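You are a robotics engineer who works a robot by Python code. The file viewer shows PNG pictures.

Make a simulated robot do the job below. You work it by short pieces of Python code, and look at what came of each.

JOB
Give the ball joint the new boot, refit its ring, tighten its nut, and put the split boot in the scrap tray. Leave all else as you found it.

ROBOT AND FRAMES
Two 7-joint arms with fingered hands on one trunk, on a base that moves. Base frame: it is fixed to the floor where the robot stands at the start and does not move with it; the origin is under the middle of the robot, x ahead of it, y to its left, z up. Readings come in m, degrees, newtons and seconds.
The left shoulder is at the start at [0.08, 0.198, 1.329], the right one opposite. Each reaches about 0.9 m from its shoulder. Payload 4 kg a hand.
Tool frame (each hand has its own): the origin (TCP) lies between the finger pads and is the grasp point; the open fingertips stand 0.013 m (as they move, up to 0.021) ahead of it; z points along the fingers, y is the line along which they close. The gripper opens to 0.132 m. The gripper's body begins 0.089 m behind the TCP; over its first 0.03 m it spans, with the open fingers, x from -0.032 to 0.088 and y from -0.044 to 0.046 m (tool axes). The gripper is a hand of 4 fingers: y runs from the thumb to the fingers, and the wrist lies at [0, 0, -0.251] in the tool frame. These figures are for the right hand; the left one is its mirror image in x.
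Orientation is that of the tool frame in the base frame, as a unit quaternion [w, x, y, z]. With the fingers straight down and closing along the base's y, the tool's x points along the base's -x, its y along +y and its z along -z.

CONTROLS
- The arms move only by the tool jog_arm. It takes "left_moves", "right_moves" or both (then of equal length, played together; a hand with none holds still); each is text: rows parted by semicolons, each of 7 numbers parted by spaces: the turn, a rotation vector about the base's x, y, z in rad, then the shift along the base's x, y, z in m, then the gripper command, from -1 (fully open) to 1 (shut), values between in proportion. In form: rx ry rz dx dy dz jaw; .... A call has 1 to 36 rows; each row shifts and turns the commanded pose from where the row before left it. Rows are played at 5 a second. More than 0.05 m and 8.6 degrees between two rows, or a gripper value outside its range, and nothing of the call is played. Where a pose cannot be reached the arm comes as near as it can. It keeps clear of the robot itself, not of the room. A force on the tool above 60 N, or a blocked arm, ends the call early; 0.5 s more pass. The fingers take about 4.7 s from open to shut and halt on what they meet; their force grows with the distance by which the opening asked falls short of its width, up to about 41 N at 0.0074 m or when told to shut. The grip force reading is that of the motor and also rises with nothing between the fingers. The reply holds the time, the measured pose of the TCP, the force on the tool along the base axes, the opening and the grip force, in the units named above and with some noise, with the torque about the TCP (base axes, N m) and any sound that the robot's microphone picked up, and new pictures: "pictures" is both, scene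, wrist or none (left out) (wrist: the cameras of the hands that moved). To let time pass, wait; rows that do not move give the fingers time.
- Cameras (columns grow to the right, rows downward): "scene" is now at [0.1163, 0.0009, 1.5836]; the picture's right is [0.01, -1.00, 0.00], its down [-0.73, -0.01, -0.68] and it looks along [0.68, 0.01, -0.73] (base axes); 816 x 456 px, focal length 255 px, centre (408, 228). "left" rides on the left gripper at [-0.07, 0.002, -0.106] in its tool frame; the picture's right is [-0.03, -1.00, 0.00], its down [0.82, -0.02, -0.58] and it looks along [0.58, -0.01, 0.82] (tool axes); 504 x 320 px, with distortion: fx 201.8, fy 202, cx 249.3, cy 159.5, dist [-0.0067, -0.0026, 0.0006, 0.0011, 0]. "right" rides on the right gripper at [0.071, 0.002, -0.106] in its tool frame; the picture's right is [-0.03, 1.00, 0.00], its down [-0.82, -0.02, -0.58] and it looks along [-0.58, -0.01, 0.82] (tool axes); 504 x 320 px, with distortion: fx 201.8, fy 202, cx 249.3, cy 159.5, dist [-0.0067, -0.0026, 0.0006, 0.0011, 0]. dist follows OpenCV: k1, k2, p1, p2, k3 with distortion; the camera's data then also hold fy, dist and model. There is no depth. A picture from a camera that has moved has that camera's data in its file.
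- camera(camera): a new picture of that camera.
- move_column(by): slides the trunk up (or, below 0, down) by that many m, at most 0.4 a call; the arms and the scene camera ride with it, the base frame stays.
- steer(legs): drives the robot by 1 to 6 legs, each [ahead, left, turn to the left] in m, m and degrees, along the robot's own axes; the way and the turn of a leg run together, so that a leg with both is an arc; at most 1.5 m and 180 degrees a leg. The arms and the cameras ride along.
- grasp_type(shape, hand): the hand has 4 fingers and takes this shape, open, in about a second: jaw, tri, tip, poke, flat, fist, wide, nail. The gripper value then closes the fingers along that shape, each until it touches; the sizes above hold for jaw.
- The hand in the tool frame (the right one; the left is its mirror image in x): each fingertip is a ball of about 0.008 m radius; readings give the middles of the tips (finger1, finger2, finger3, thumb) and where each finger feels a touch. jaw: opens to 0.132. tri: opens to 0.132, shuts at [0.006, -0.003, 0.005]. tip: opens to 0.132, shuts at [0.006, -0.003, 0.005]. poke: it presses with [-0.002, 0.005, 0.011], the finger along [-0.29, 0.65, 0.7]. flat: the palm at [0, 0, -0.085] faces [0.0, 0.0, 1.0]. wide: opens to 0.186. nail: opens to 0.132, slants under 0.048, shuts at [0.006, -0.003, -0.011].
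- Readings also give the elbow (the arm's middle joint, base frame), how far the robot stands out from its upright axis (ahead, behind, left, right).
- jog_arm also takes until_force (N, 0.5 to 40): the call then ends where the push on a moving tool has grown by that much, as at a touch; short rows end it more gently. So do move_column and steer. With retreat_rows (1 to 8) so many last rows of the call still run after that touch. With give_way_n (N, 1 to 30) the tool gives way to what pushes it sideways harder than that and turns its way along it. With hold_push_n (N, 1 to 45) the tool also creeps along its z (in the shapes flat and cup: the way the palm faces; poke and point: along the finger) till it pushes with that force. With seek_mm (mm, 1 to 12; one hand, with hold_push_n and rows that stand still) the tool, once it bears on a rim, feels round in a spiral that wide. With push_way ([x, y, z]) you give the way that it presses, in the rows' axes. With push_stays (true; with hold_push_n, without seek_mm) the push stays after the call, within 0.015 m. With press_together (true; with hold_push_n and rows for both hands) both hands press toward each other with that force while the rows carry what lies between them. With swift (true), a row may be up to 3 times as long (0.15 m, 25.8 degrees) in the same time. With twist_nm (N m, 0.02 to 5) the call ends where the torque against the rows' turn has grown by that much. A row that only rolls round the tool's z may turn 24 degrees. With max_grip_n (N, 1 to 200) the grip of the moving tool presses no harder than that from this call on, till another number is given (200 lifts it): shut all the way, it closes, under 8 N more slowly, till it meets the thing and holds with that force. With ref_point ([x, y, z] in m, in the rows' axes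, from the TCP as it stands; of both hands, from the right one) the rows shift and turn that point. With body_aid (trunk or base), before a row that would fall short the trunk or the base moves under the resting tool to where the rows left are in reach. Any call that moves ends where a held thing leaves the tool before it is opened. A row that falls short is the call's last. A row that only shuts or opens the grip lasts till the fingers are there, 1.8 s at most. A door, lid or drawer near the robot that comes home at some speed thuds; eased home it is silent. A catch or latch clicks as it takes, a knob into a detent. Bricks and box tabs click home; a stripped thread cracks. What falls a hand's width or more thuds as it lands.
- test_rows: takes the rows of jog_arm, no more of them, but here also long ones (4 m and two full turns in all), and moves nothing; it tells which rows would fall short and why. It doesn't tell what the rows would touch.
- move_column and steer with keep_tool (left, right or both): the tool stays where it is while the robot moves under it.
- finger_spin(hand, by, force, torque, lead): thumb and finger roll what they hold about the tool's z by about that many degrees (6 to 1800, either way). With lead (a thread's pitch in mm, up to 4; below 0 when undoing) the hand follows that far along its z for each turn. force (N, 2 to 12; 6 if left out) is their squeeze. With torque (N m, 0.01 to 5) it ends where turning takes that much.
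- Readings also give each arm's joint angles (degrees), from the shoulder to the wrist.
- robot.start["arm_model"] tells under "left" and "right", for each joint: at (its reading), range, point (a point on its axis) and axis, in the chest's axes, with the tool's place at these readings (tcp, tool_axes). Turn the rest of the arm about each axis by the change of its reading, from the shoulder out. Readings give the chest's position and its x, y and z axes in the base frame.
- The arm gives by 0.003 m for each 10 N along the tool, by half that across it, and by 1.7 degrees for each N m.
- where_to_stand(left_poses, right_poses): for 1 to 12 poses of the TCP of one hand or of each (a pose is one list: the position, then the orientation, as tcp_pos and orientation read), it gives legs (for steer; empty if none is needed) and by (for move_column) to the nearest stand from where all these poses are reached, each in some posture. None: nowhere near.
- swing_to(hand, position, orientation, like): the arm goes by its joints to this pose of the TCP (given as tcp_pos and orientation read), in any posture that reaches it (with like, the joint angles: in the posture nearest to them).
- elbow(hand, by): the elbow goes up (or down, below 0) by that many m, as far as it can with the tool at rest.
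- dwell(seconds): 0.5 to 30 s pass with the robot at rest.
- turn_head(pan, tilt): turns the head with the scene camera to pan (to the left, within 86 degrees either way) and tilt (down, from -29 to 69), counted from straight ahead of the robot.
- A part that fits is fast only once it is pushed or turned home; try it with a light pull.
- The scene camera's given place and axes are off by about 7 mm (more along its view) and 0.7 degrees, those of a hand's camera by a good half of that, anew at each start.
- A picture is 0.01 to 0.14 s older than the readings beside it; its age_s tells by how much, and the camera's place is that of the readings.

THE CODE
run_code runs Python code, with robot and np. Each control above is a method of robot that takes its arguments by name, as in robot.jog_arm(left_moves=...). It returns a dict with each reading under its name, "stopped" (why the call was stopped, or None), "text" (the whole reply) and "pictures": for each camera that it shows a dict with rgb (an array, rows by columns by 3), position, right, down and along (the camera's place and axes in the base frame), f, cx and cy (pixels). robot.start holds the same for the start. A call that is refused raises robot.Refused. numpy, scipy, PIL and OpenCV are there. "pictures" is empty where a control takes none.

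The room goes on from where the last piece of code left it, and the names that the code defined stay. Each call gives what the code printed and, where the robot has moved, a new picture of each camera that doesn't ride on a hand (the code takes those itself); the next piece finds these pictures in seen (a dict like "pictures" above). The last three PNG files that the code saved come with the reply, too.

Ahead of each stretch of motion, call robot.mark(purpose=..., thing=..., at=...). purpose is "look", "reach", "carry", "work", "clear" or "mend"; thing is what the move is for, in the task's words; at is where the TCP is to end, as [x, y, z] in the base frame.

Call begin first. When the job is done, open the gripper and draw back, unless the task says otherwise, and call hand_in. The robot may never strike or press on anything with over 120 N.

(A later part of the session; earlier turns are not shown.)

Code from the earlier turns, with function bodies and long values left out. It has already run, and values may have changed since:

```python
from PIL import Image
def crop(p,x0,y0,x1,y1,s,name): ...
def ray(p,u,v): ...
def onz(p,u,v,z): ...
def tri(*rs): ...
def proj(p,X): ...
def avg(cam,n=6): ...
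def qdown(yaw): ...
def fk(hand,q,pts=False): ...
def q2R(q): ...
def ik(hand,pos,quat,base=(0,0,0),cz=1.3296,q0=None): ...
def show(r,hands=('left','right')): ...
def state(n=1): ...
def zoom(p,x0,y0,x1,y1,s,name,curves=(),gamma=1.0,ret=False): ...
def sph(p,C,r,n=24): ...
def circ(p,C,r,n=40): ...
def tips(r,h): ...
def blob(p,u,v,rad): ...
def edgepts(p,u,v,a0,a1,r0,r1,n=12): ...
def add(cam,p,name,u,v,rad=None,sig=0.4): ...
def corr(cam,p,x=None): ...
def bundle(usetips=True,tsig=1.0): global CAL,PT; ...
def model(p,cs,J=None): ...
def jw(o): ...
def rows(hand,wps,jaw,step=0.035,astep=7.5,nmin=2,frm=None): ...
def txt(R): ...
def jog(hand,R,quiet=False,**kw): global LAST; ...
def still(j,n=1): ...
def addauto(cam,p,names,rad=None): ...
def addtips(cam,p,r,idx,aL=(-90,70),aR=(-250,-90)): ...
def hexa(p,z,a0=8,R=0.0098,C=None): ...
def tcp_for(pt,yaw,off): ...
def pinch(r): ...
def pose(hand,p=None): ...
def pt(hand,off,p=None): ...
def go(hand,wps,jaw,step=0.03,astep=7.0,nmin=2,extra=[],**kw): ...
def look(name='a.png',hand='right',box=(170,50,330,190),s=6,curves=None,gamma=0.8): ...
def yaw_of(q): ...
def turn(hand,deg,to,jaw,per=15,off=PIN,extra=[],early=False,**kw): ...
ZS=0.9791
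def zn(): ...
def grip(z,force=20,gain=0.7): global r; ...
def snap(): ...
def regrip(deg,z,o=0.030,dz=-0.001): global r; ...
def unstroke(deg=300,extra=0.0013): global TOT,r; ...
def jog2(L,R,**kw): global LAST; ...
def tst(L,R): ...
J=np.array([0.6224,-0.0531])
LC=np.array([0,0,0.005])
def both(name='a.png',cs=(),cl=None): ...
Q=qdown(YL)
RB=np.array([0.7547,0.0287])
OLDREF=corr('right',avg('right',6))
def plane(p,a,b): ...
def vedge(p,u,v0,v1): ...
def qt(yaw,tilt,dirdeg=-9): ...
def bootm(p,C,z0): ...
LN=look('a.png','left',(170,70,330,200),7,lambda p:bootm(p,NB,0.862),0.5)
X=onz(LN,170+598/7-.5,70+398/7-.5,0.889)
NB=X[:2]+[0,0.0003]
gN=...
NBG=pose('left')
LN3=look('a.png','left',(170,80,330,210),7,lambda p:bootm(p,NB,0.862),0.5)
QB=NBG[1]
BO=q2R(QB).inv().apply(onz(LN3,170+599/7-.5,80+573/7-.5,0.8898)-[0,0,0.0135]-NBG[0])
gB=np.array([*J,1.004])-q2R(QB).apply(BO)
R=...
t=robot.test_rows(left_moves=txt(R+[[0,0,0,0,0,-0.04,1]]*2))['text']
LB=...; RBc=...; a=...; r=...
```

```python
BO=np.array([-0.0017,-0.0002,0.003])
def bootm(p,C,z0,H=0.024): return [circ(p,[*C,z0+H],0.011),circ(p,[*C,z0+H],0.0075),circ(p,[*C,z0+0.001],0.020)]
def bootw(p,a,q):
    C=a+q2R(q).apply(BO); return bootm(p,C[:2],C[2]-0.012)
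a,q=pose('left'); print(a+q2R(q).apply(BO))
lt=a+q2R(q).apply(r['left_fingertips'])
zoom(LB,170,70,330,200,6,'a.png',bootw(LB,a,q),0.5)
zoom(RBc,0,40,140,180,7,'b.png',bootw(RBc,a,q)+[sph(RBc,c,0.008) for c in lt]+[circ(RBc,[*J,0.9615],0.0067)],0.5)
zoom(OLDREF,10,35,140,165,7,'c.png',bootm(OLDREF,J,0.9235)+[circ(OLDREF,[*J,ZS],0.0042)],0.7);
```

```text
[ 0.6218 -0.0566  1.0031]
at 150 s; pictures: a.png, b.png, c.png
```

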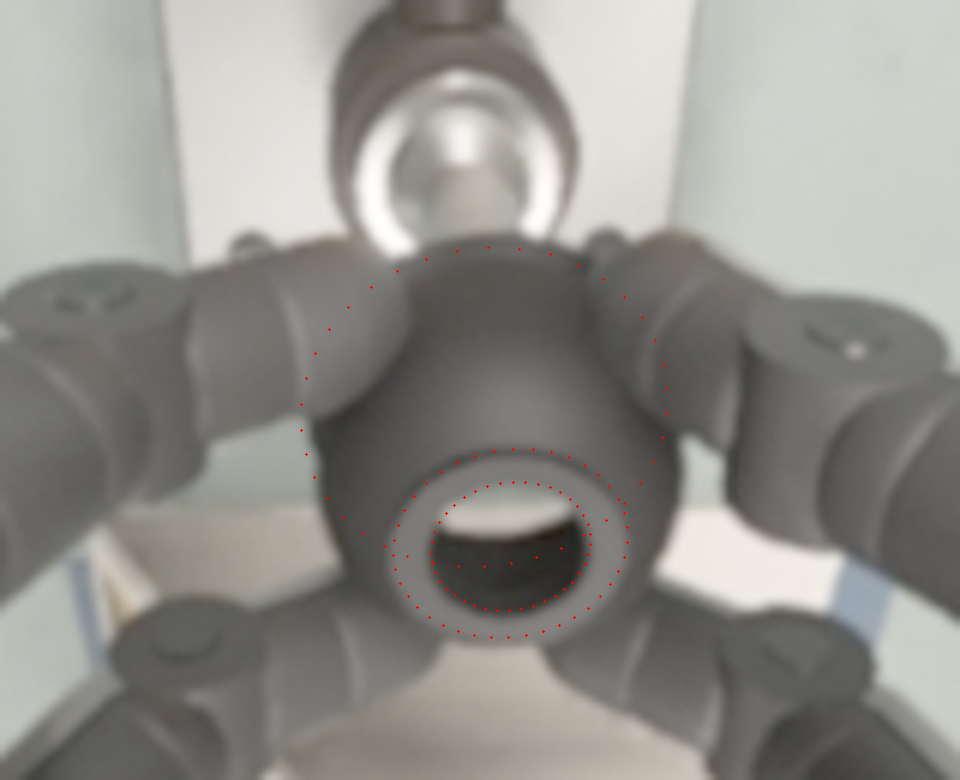

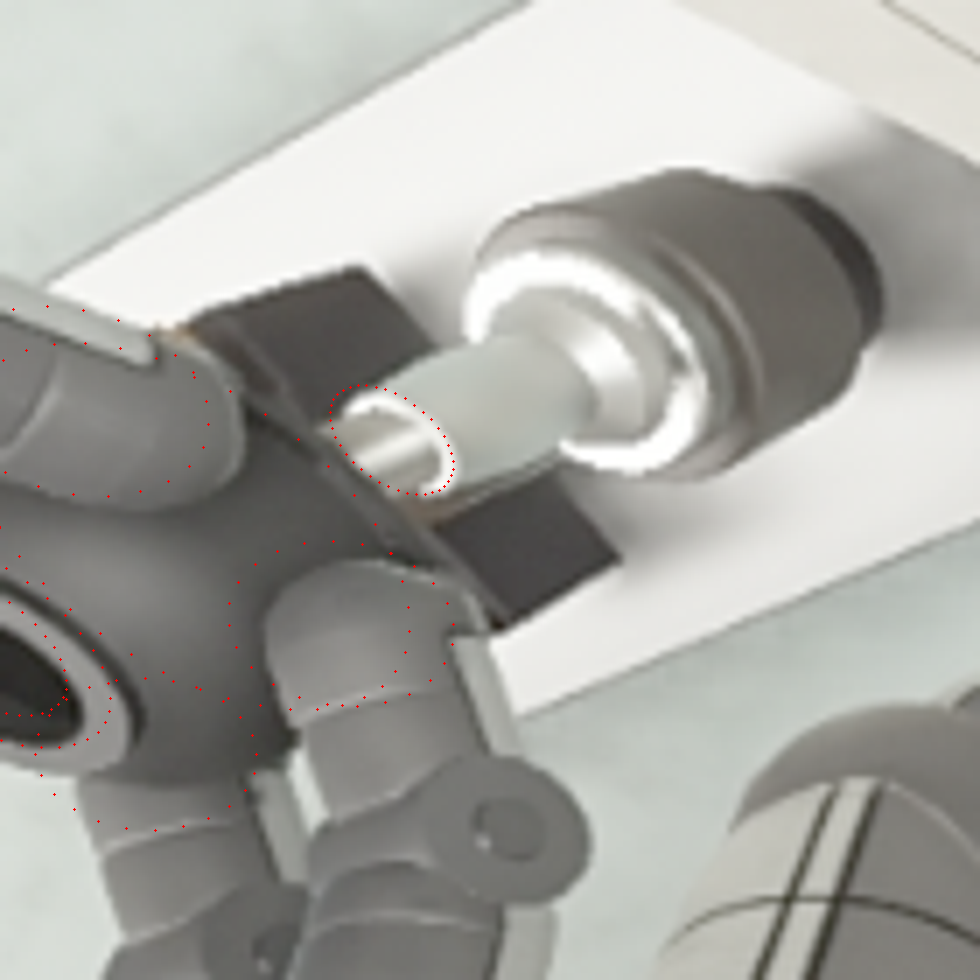

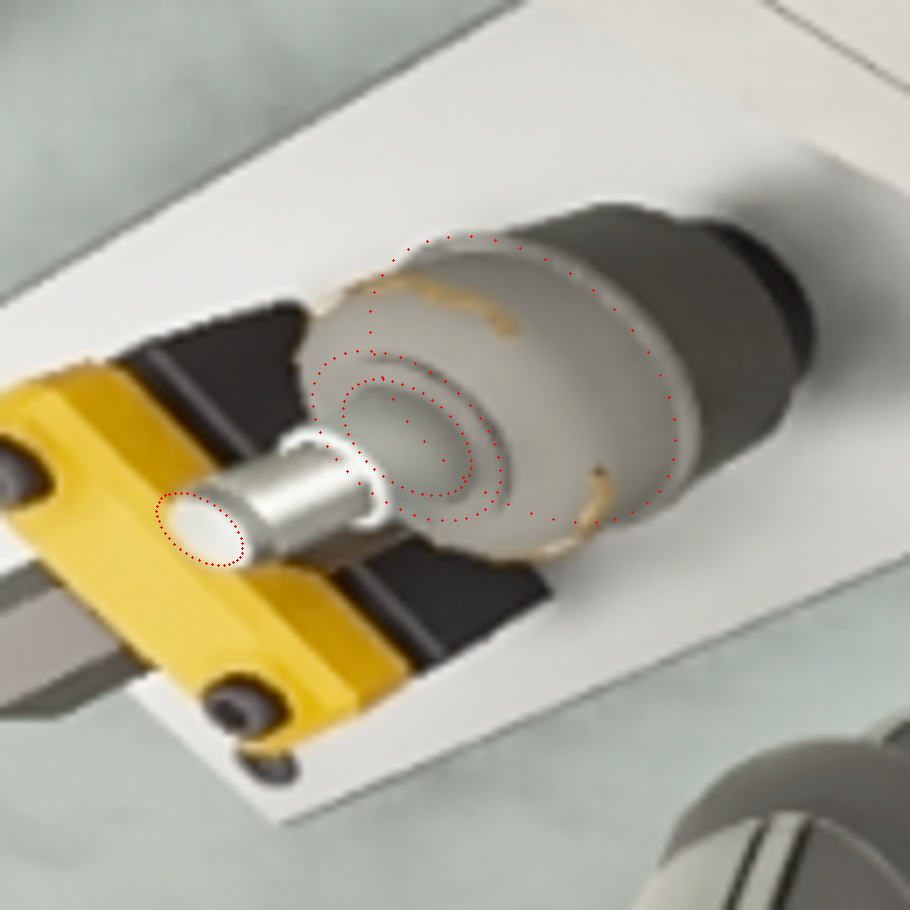

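```python
robot.mark(purpose='carry',thing='new boot',at=[J[0],J[1]-0.0017,0.938])
r=jog('left',[[0,0,0,0.0002,0.0016,-0.004,1]]*2+[[0,0,0,0,0,-0.005,1]]*7,until_force=5)
a,q=pose('left'); print(a+q2R(q).apply(BO))
LB=look('a.png','left',(170,80,330,210),6,None,0.5)
RBc=look('b.png','right',(0,40,140,180),6,None,0.5)
```

```text
stopped: None t 152.7
left tcp_pos=[0.6184, -0.0528, 0.9623] orientation=[-0.027, 0.753, -0.656, 0.044] force=[-0.3, -0.3, -0.6] ft_torque=[0.02, 0.0, -0.04] opening=0.0255 gripper_force=20.1 joint angles=[-45.8, -13.8, 39.1, 89.4, 118.6, 143.5, 7.2]
   left_touch : [[-0.0149, 0.0122, 0.0036], [0.0136, 0.0095, 0.0038], [0.0133, -0.0105, 0.0035], [-0.0149, -0.0134, 0.0026]]
   right_touch : [[0.018, 0.0071, 0.0048], None, None, [0.0191, -0.0108, 0.0052]]
   left joints allow a turn about the tool's z of : [200.0, -170.0]
 tips [[-0.0177, 0.0153, 0.0029], [0.0179, 0.012, 0.0022], [0.0179, -0.0127, 0.0019], [-0.0195, -0.0154, 0.0032]]
[ 0.6199 -0.0516  0.9618]
at 153 s; pictures: scene, a.png, b.png
```

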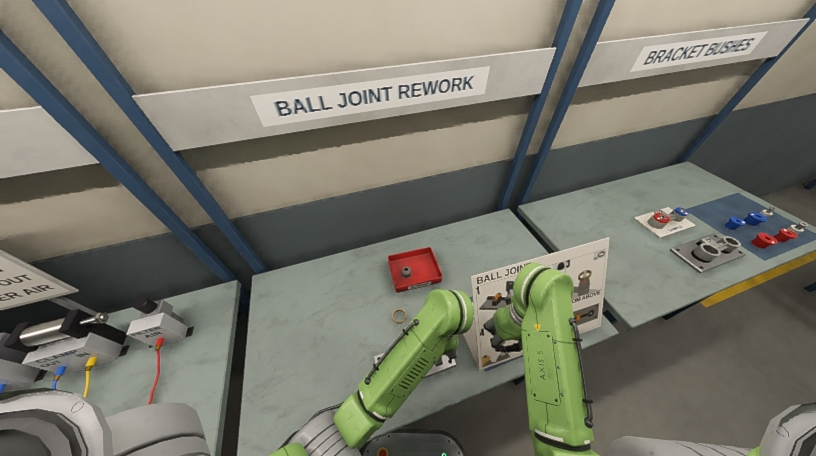

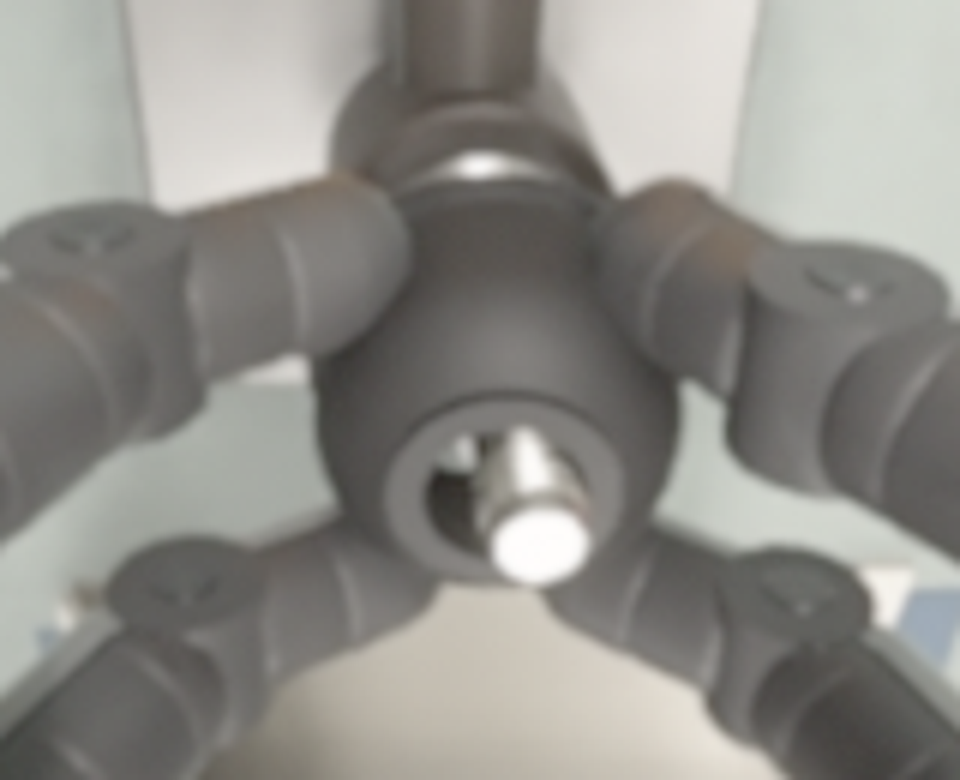

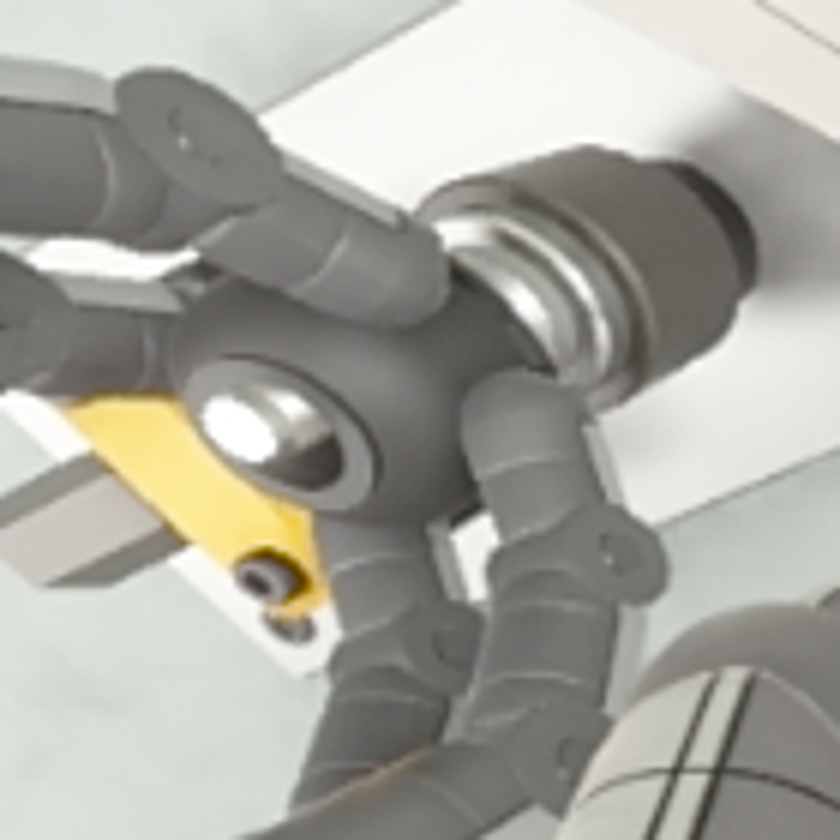

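```python
r=jog('left',[[0,0,0,0.0011,-0.0005,-0.002,1]]*2+[[0,0,0,0,0,-0.003,1]]*4+[[0,0,0,0,0,-0.002,1]]*6,until_force=6)
a,q=pose('left'); print(a+q2R(q).apply(BO))
LB=look('a.png','left',(170,80,330,220),6,None,0.5)
RBc=look('b.png','right',(10,35,140,165),7,lambda p:bootm(p,J,0.9235),0.5)
```

```text
stopped: stopped in row 11 (left hand): the force on the tool changed by as much as was asked; the commanded pose now lies on the row's line, as far along as the tool got t 155.4
left tcp_pos=[0.6202, -0.0542, 0.9433] orientation=[-0.027, 0.753, -0.656, 0.043] force=[-1.9, -0.7, -2.3] ft_torque=[0.0, 0.09, 0.0] opening=0.0256 gripper_force=20.2 joint angles=[-45.5, -12.0, 34.4, 89.5, 123.0, 138.1, 11.3]
   left_touch : [[-0.0147, 0.0124, 0.0048], [0.0143, 0.0086, 0.0054], [0.0131, -0.0107, 0.003], [-0.0143, -0.0133, 0.0028]]
   right_touch : [[0.0183, 0.0073, 0.0051], None, None, [0.0178, -0.0095, 0.0053]]
   left joints allow a turn about the tool's z of : [200.0, -160.0]
   stopped in row 11 (left hand) : the force on the tool changed by as much as was asked; the commanded pose now lies on the row's line, as far along as the tool got
 tips [[-0.0178, 0.0159, 0.0023], [0.0179, 0.012, 0.0022], [0.0179, -0.0127, 0.0019], [-0.0195, -0.0154, 0.0032]]
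[ 0.6223 -0.0539  0.9399]
at 155 s; pictures: scene, a.png, b.png
```

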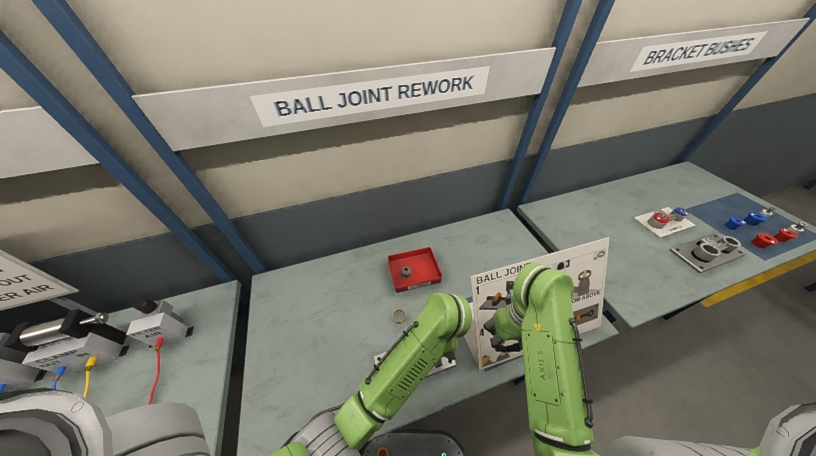

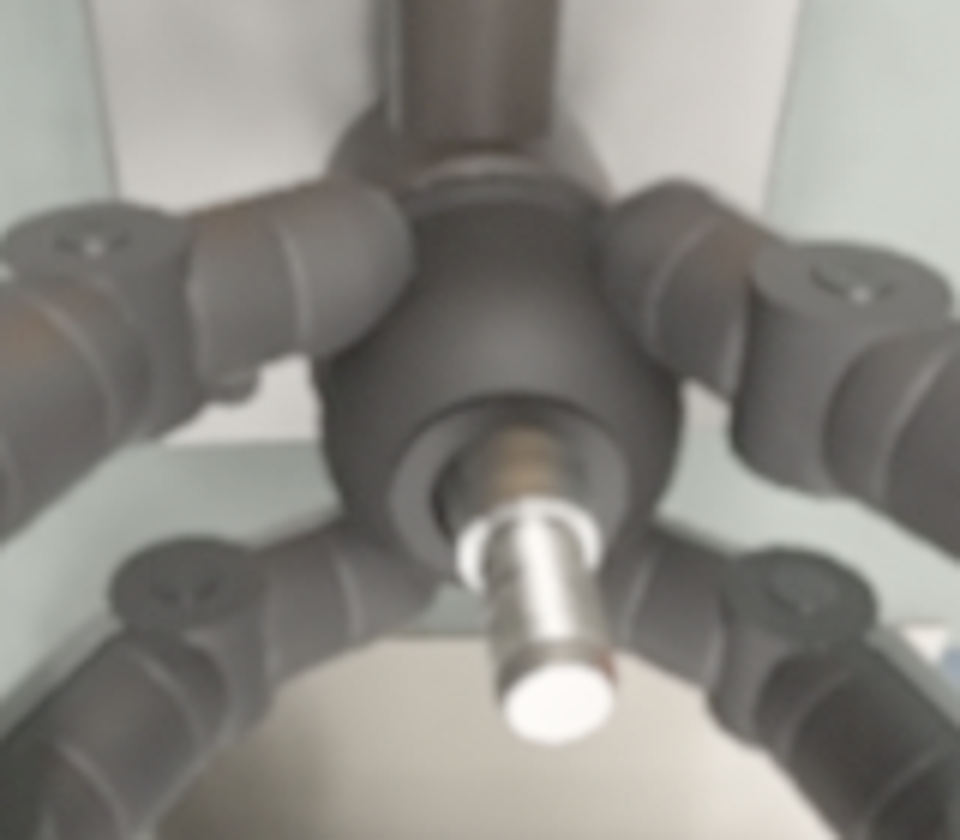

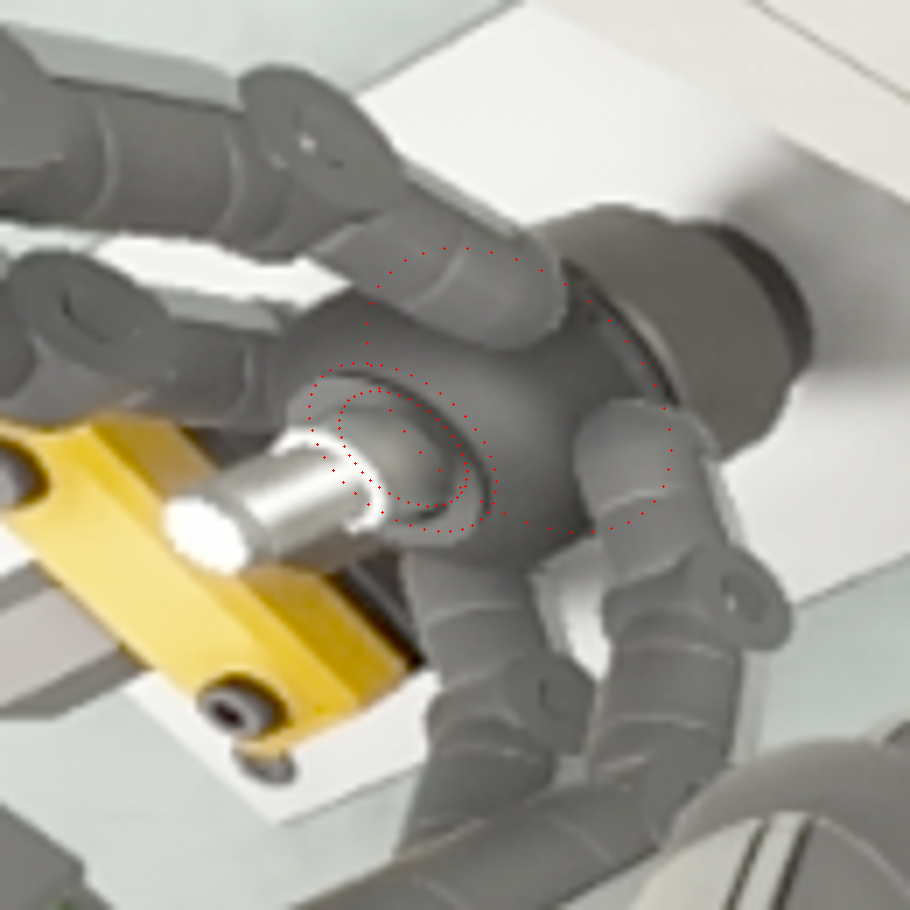

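```python
robot.mark(purpose='work',thing='new boot',at=[J[0],J[1]-0.0017,0.937])
r=jog('left',[[0,0,0,0,0,-0.0015,1]]*9,until_force=28,max_grip_n=25)
a,q=pose('left'); print(a+q2R(q).apply(BO))
LB=look('a.png','left',(170,80,330,220),6,None,0.5)
RBc=look('b.png','right',(10,35,140,165),7,lambda p:bootm(p,J,0.9235),0.5)
```

```text
stopped: None t 157.7
left tcp_pos=[0.6205, -0.0562, 0.9366] orientation=[-0.023, 0.753, -0.656, 0.044] force=[-2.2, 2.2, 16.4] ft_torque=[0.13, 0.38, -0.16] opening=0.0256 gripper_force=25.1 joint angles=[-45.3, -11.4, 33.0, 89.4, 124.7, 136.2, 12.6]
   left_touch : [[-0.0145, 0.0133, 0.0077], [0.0138, 0.009, 0.0057], [0.0141, -0.0114, 0.0038], [-0.0157, -0.0135, 0.002]]
   right_touch : [[0.0179, 0.0066, 0.0055], None, None, [0.0181, -0.0095, 0.0051]]
   left joints allow a turn about the tool's z of : [200.0, -160.0]
   heard : snap
 tips [[-0.0178, 0.0159, 0.0023], [0.0179, 0.012, 0.0022], [0.0179, -0.0127, 0.0019], [-0.0195, -0.0154, 0.0032]]
[ 0.6222 -0.0527  0.9344]
at 158 s; pictures: scene, a.png, b.png
```

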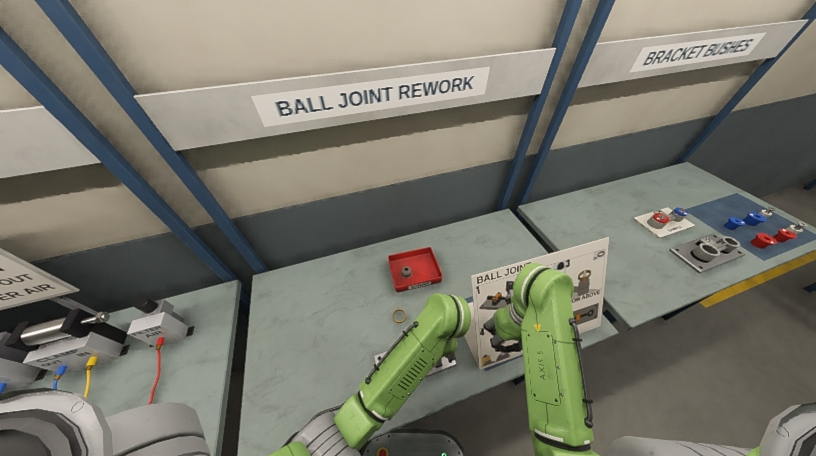

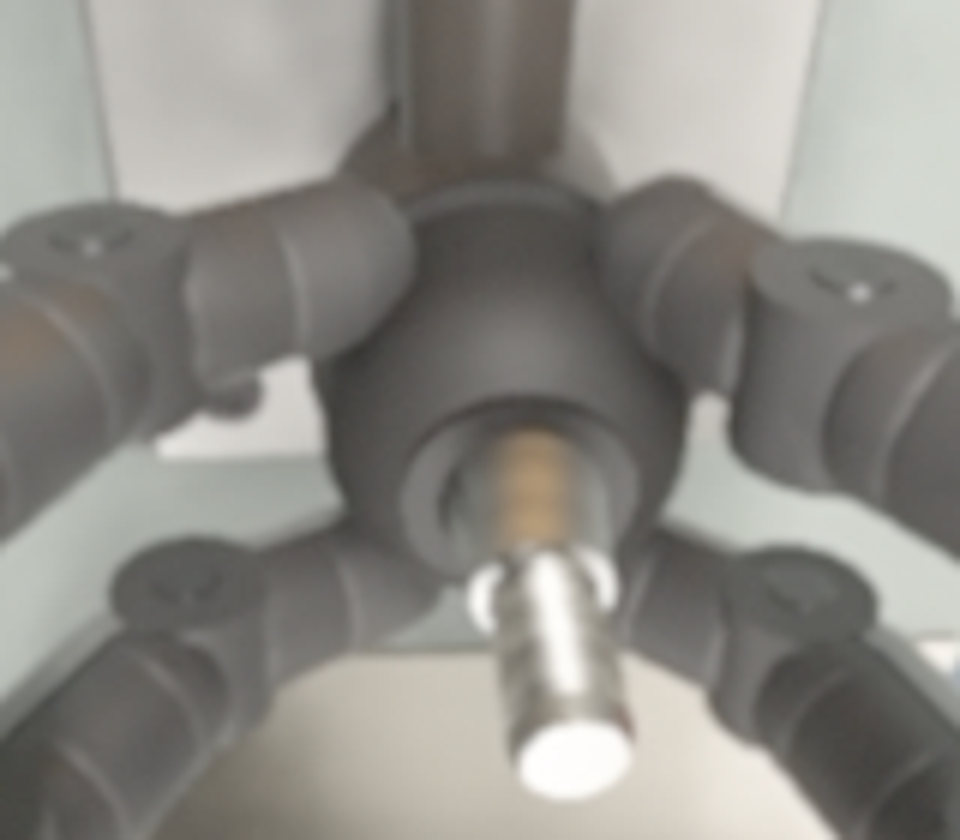

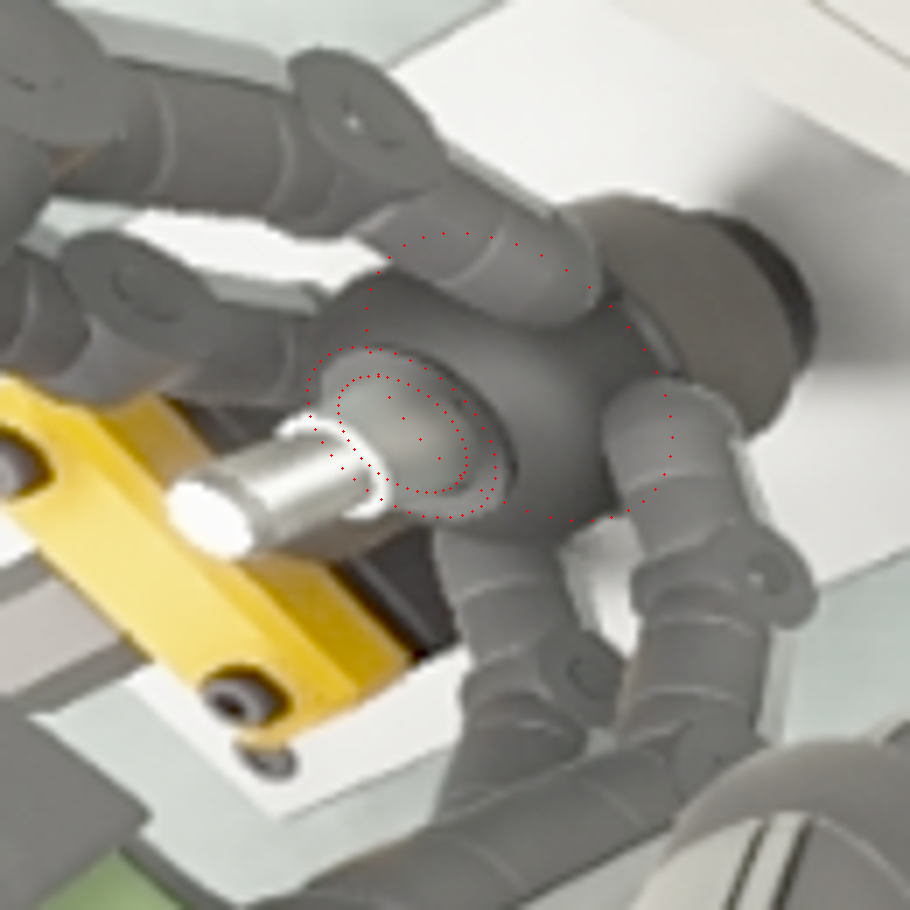

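```python
def lightpull(hand,first,target=-2.5,maxn=4):
    global r
    r=jog(hand,[[0,0,0,0,0,first/3,1]]*3+still(1,2),quiet=True)
    for i in range(maxn):
        f=r.get(hand+'_mean force',r[hand+'_force']); print(f,r[hand+'_force'],pose(hand)[0],r.get('heard'),r['stopped'])
        if f[2]<target or r.get('heard') or i==maxn-1: break
        d=float(np.clip((f[2]-target+0.7)*0.00033,0.0008,0.003))
        r=jog(hand,[[0,0,0,0,0,d,1]]+still(1,2),quiet=True)
lightpull('left',0.007,target=-2.0)
RBc=look('b.png','right',(10,35,140,165),7,lambda p:bootm(p,J,0.9235),0.5)
```

```text
[-1.92, -1.11, 1.98] [-1.6, -1.1, 2.1] [ 0.6218 -0.0562  0.9387] None None
[-2.44, -3.25, -0.83] [-3.1, -3.4, -0.8] [ 0.6219 -0.0562  0.9389] None None
[-2.05, -2.27, -2.63] [-1.4, -1.6, -3.2] [ 0.6221 -0.0561  0.939 ] None None
at 161 s; pictures: scene, b.png
```

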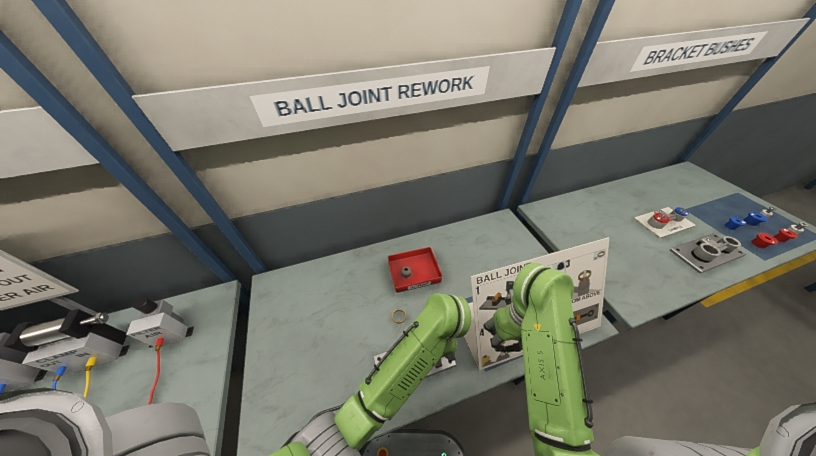

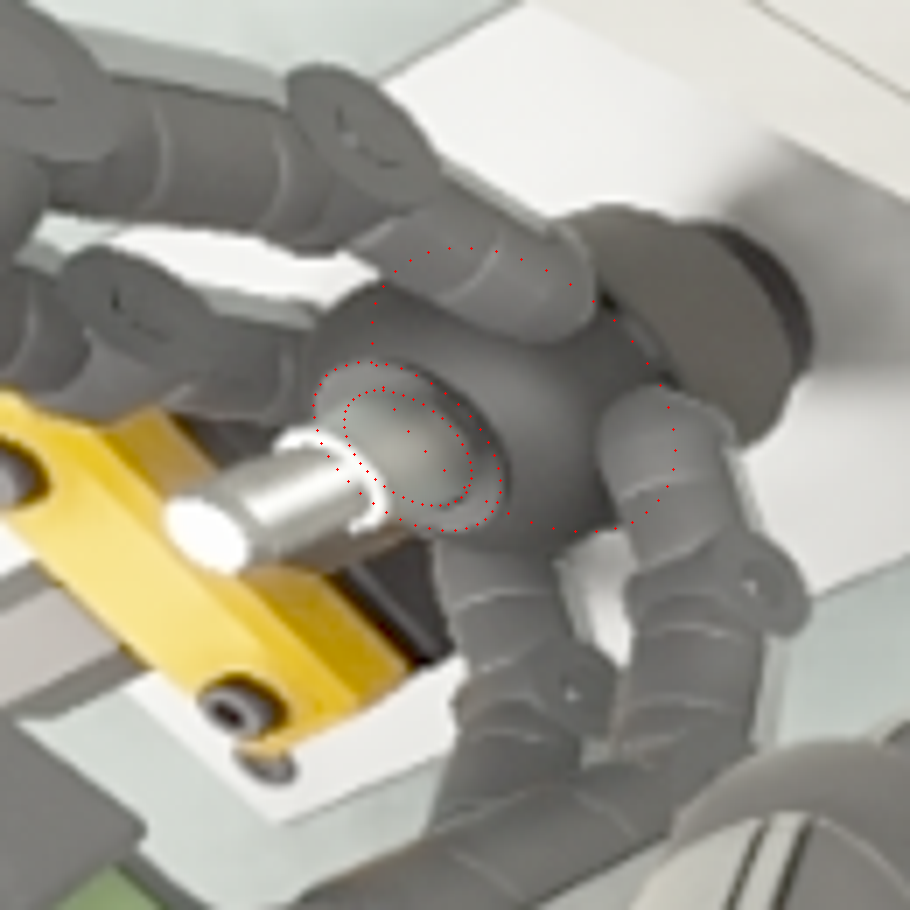

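```python
robot.mark(purpose='clear',thing='new boot',at=[*J,1.0])
r=jog('left',[[0,0,0,0,0,0,jw(0.049)]],quiet=True); print(r.get('left_touch'),r.get('heard'))
robot.mark(purpose='reach',thing='ring of the ball joint',at=[*RB,0.875])
a,q=pose('left')
R=rows('left',[([*J,0.965],q),([*J,0.998],qt(98,4)),([J[0]+0.018,J[1]+0.011,1.009],qt(98,3)),([J[0]+0.06,J[1]+0.04,1.0],qt(98,1.5)),([RB[0]-0.012,RB[1]-0.008,0.94],Q),([*RB,0.90],Q)],jw(0.049),step=0.025,frm=(a,q))
r=jog('left',R); print(pose('left'))
LRg,NEWREF=both(cl=lambda p:[circ(p,[*RB,0.8715],0.022)])
Image.fromarray(np.hstack([np.array(zoom(p,20,50,135,130,8,None,[],0.55)) for p in (OLDREF,NEWREF)])).save('b.png')
```

```text
None None
stopped: None t 166.2
left tcp_pos=[0.7532, 0.0286, 0.8987] orientation=[0.001, 0.756, -0.655, -0.001] force=[0.2, 0.0, 0.3] ft_torque=[0.0, 0.0, 0.02] opening=0.049 gripper_force=0.1 joint angles=[-20.5, -0.5, 28.8, 74.2, 134.0, 128.6, -5.5]
   right_touch : [[0.0177, 0.0075, 0.0051], None, None, [0.0181, -0.0094, 0.005]]
   left joints allow a turn about the tool's z of : [170.0, -180.0]
 tips [[-0.0177, 0.0321, 0.0049], [0.0174, 0.0331, 0.0047], [0.018, -0.0316, 0.0042], [-0.0192, -0.0326, 0.0045]]
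(array([0.7547, 0.0287, 0.9006]), array([ 0.0013,  0.756 , -0.6546, -0.0012]))
at 166 s; pictures: scene, a.png, b.png
```

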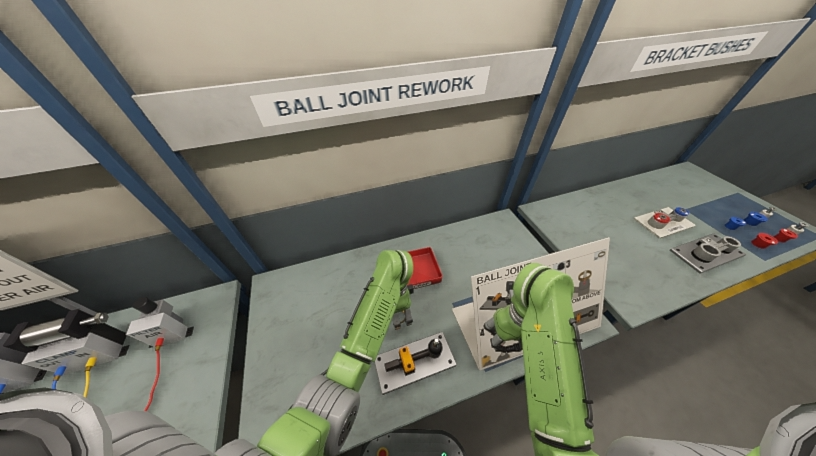

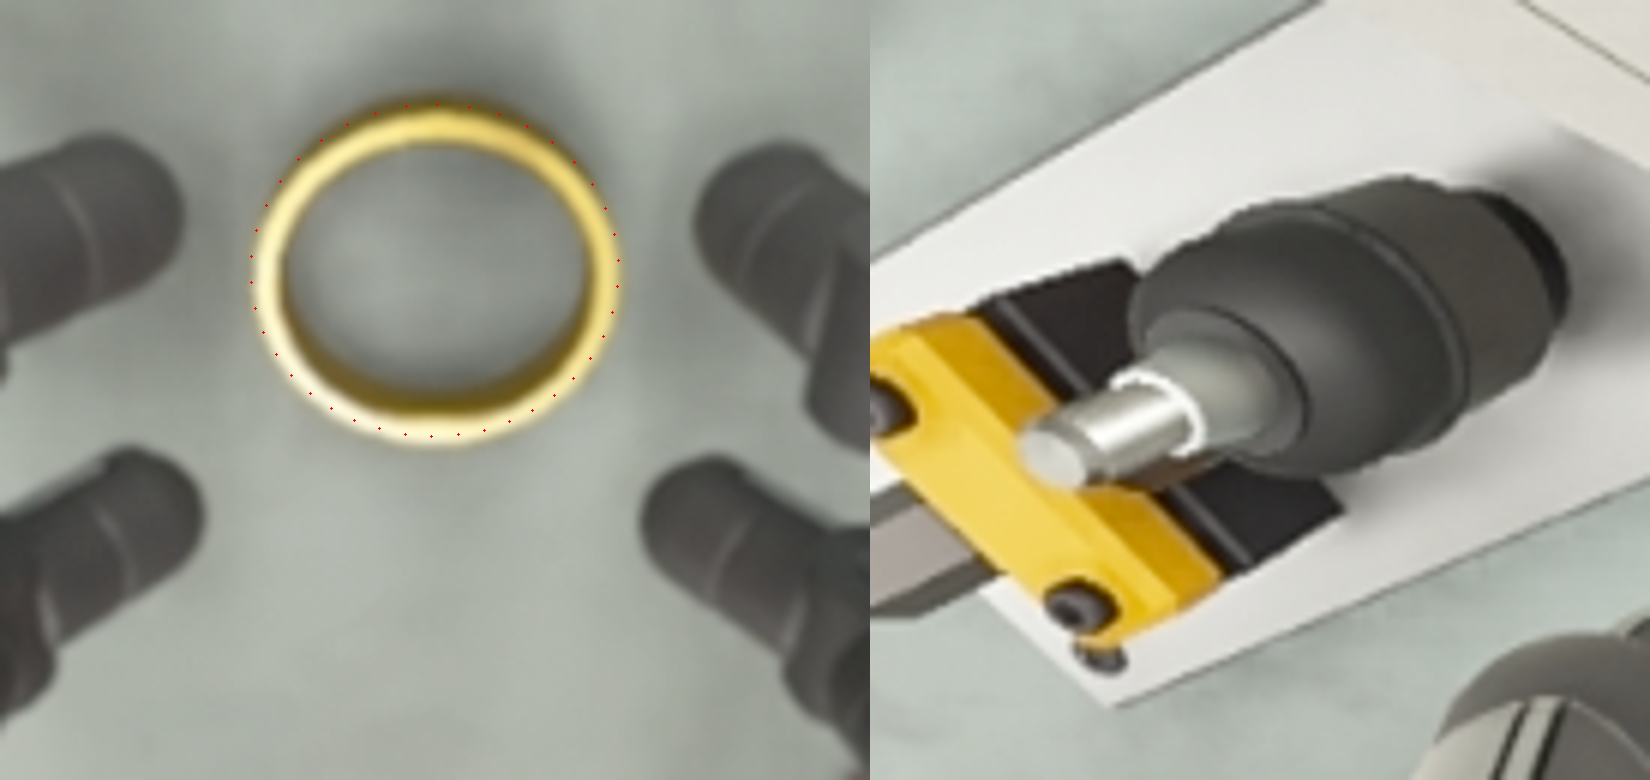

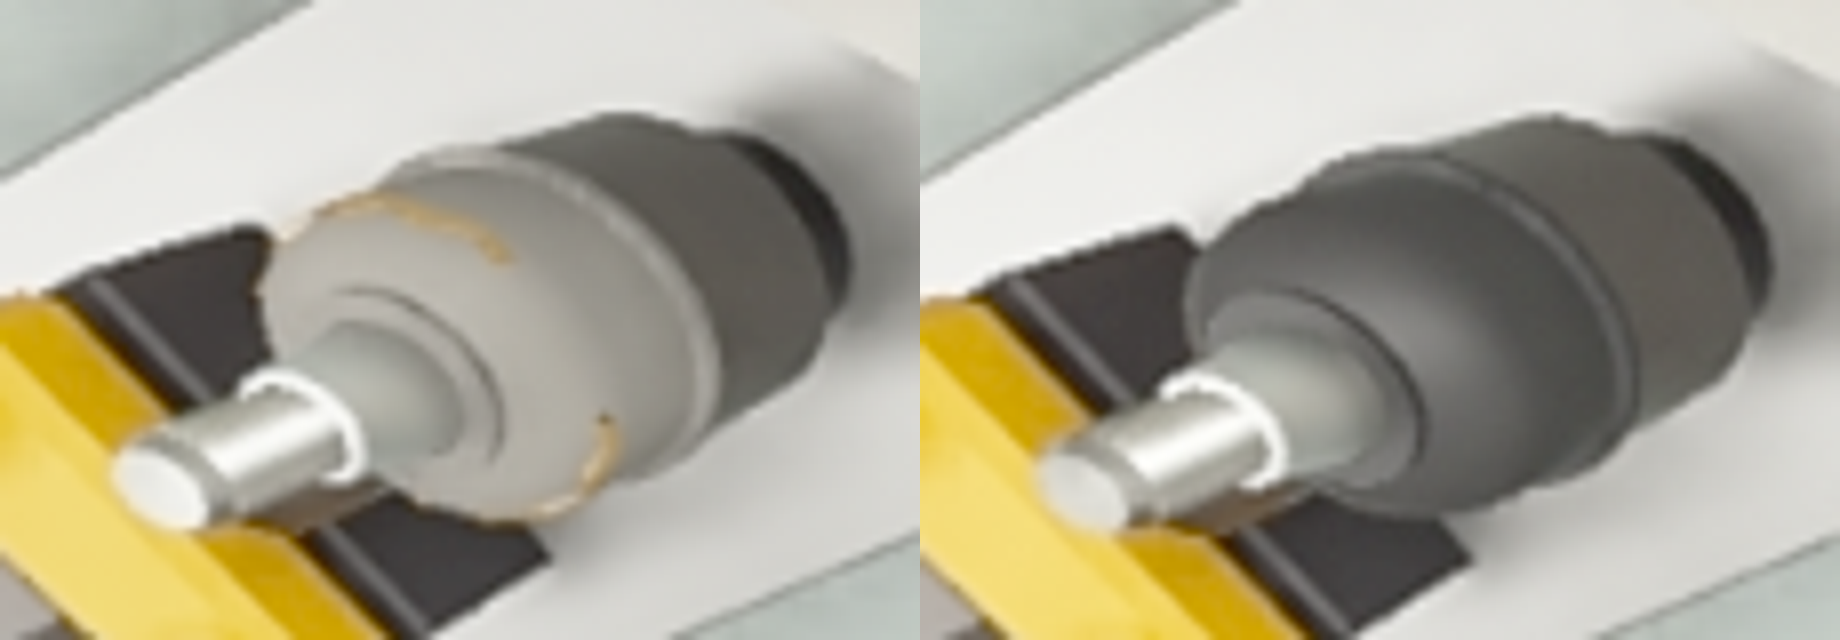

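```python
r=jog('left',[[0,0,0,0,-0.0002,-0.005,jw(0.049)]]*4+[[0,0,0,0,0,-0.002,jw(0.049)]]*4,until_force=4)
print(pose('left'))
both('a.png',cl=lambda p:[circ(p,[RB[0],0.0279,0.8715],0.022)]);
```

```text
stopped: stopped in row 8 (left hand): the force on the tool changed by as much as was asked; the commanded pose now lies on the row's line, as far along as the tool got t 168.6
left tcp_pos=[0.754, 0.0283, 0.8749] orientation=[0.001, 0.756, -0.655, 0.0] force=[-0.1, -1.0, 1.6] ft_torque=[0.01, -0.02, -0.01] opening=0.0492 gripper_force=0.0 joint angles=[-20.7, 1.0, 25.1, 72.7, 137.8, 122.4, -1.5]
   left_touch : [[-0.0192, 0.031, 0.0134], None, [0.0183, -0.0322, 0.0139], None]
   right_touch : [[0.0181, 0.0065, 0.0053], None, None, [0.0179, -0.0102, 0.0051]]
   left joints allow a turn about the tool's z of : [170.0, -170.0]
   stopped in row 8 (left hand) : the force on the tool changed by as much as was asked; the commanded pose now lies on the row's line, as far along as the tool got
 tips [[-0.0177, 0.0321, 0.0049], [0.0174, 0.0331, 0.0047], [0.018, -0.0316, 0.0042], [-0.0192, -0.0326, 0.0045]]
(array([0.7557, 0.027 , 0.8757]), array([ 0.0011,  0.7558, -0.6548, -0.0006]))
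at 169 s; pictures: scene, a.png
```

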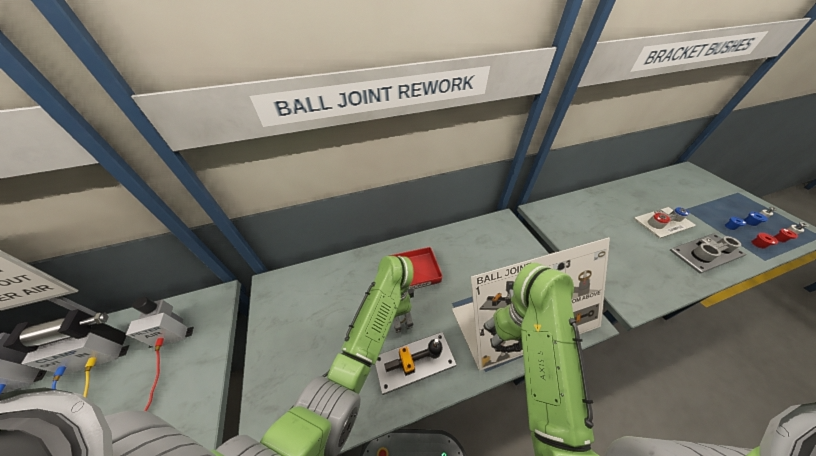

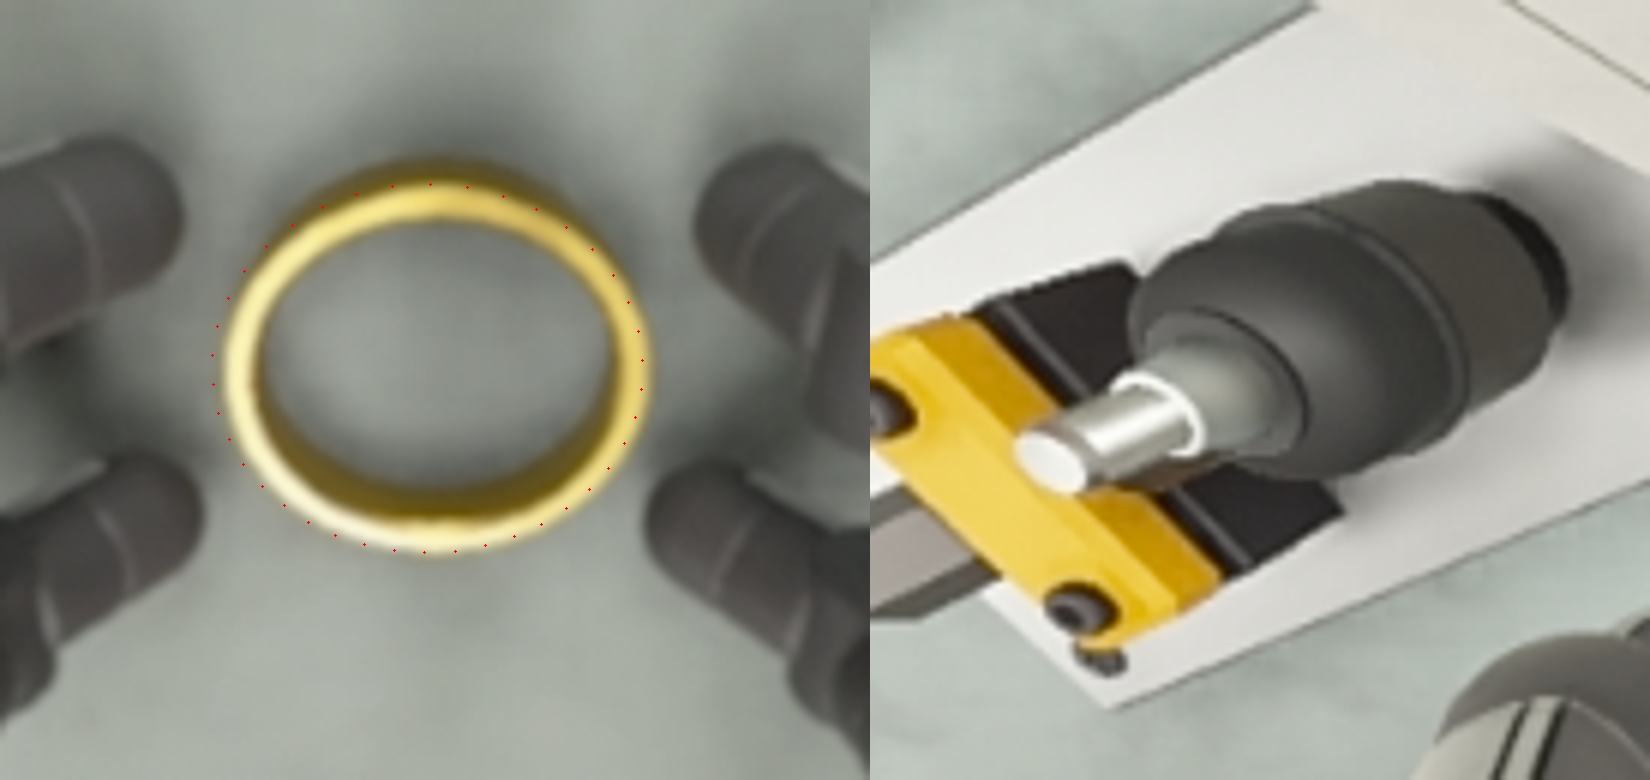

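```python
r=jog('left',[[0,0,0,0,0.0004,-0.0013,jw(0.036)]]+still(1),max_grip_n=20)
print(pose('left'))
both('a.png',cl=lambda p:[circ(p,[0.7557,0.0279,0.8715],0.022)]);
```

```text
stopped: None t 170.4
left tcp_pos=[0.7534, 0.0292, 0.8763] orientation=[0.001, 0.755, -0.655, 0.002] force=[-0.9, 1.1, 6.6] ft_torque=[-0.09, -0.08, 0.02] opening=0.0238 gripper_force=20.1 joint angles=[-20.5, 0.9, 25.1, 72.9, 137.8, 122.4, -1.7]
   left_touch : [[-0.0141, 0.0145, 0.0108], [0.0152, 0.0182, 0.0092], [0.016, -0.018, 0.0082], [-0.0163, -0.0113, 0.01]]
   right_touch : [[0.0184, 0.0072, 0.0049], None, None, [0.018, -0.0098, 0.005]]
   left joints allow a turn about the tool's z of : [170.0, -170.0]
 tips [[-0.0178, 0.0155, 0.0044], [0.0185, 0.0214, 0.0037], [0.018, -0.0208, 0.0037], [-0.0204, -0.0098, 0.0021]]
(array([0.7552, 0.0287, 0.8766]), array([ 0.0002,  0.7556, -0.6551,  0.0019]))
at 170 s; pictures: scene, a.png
```

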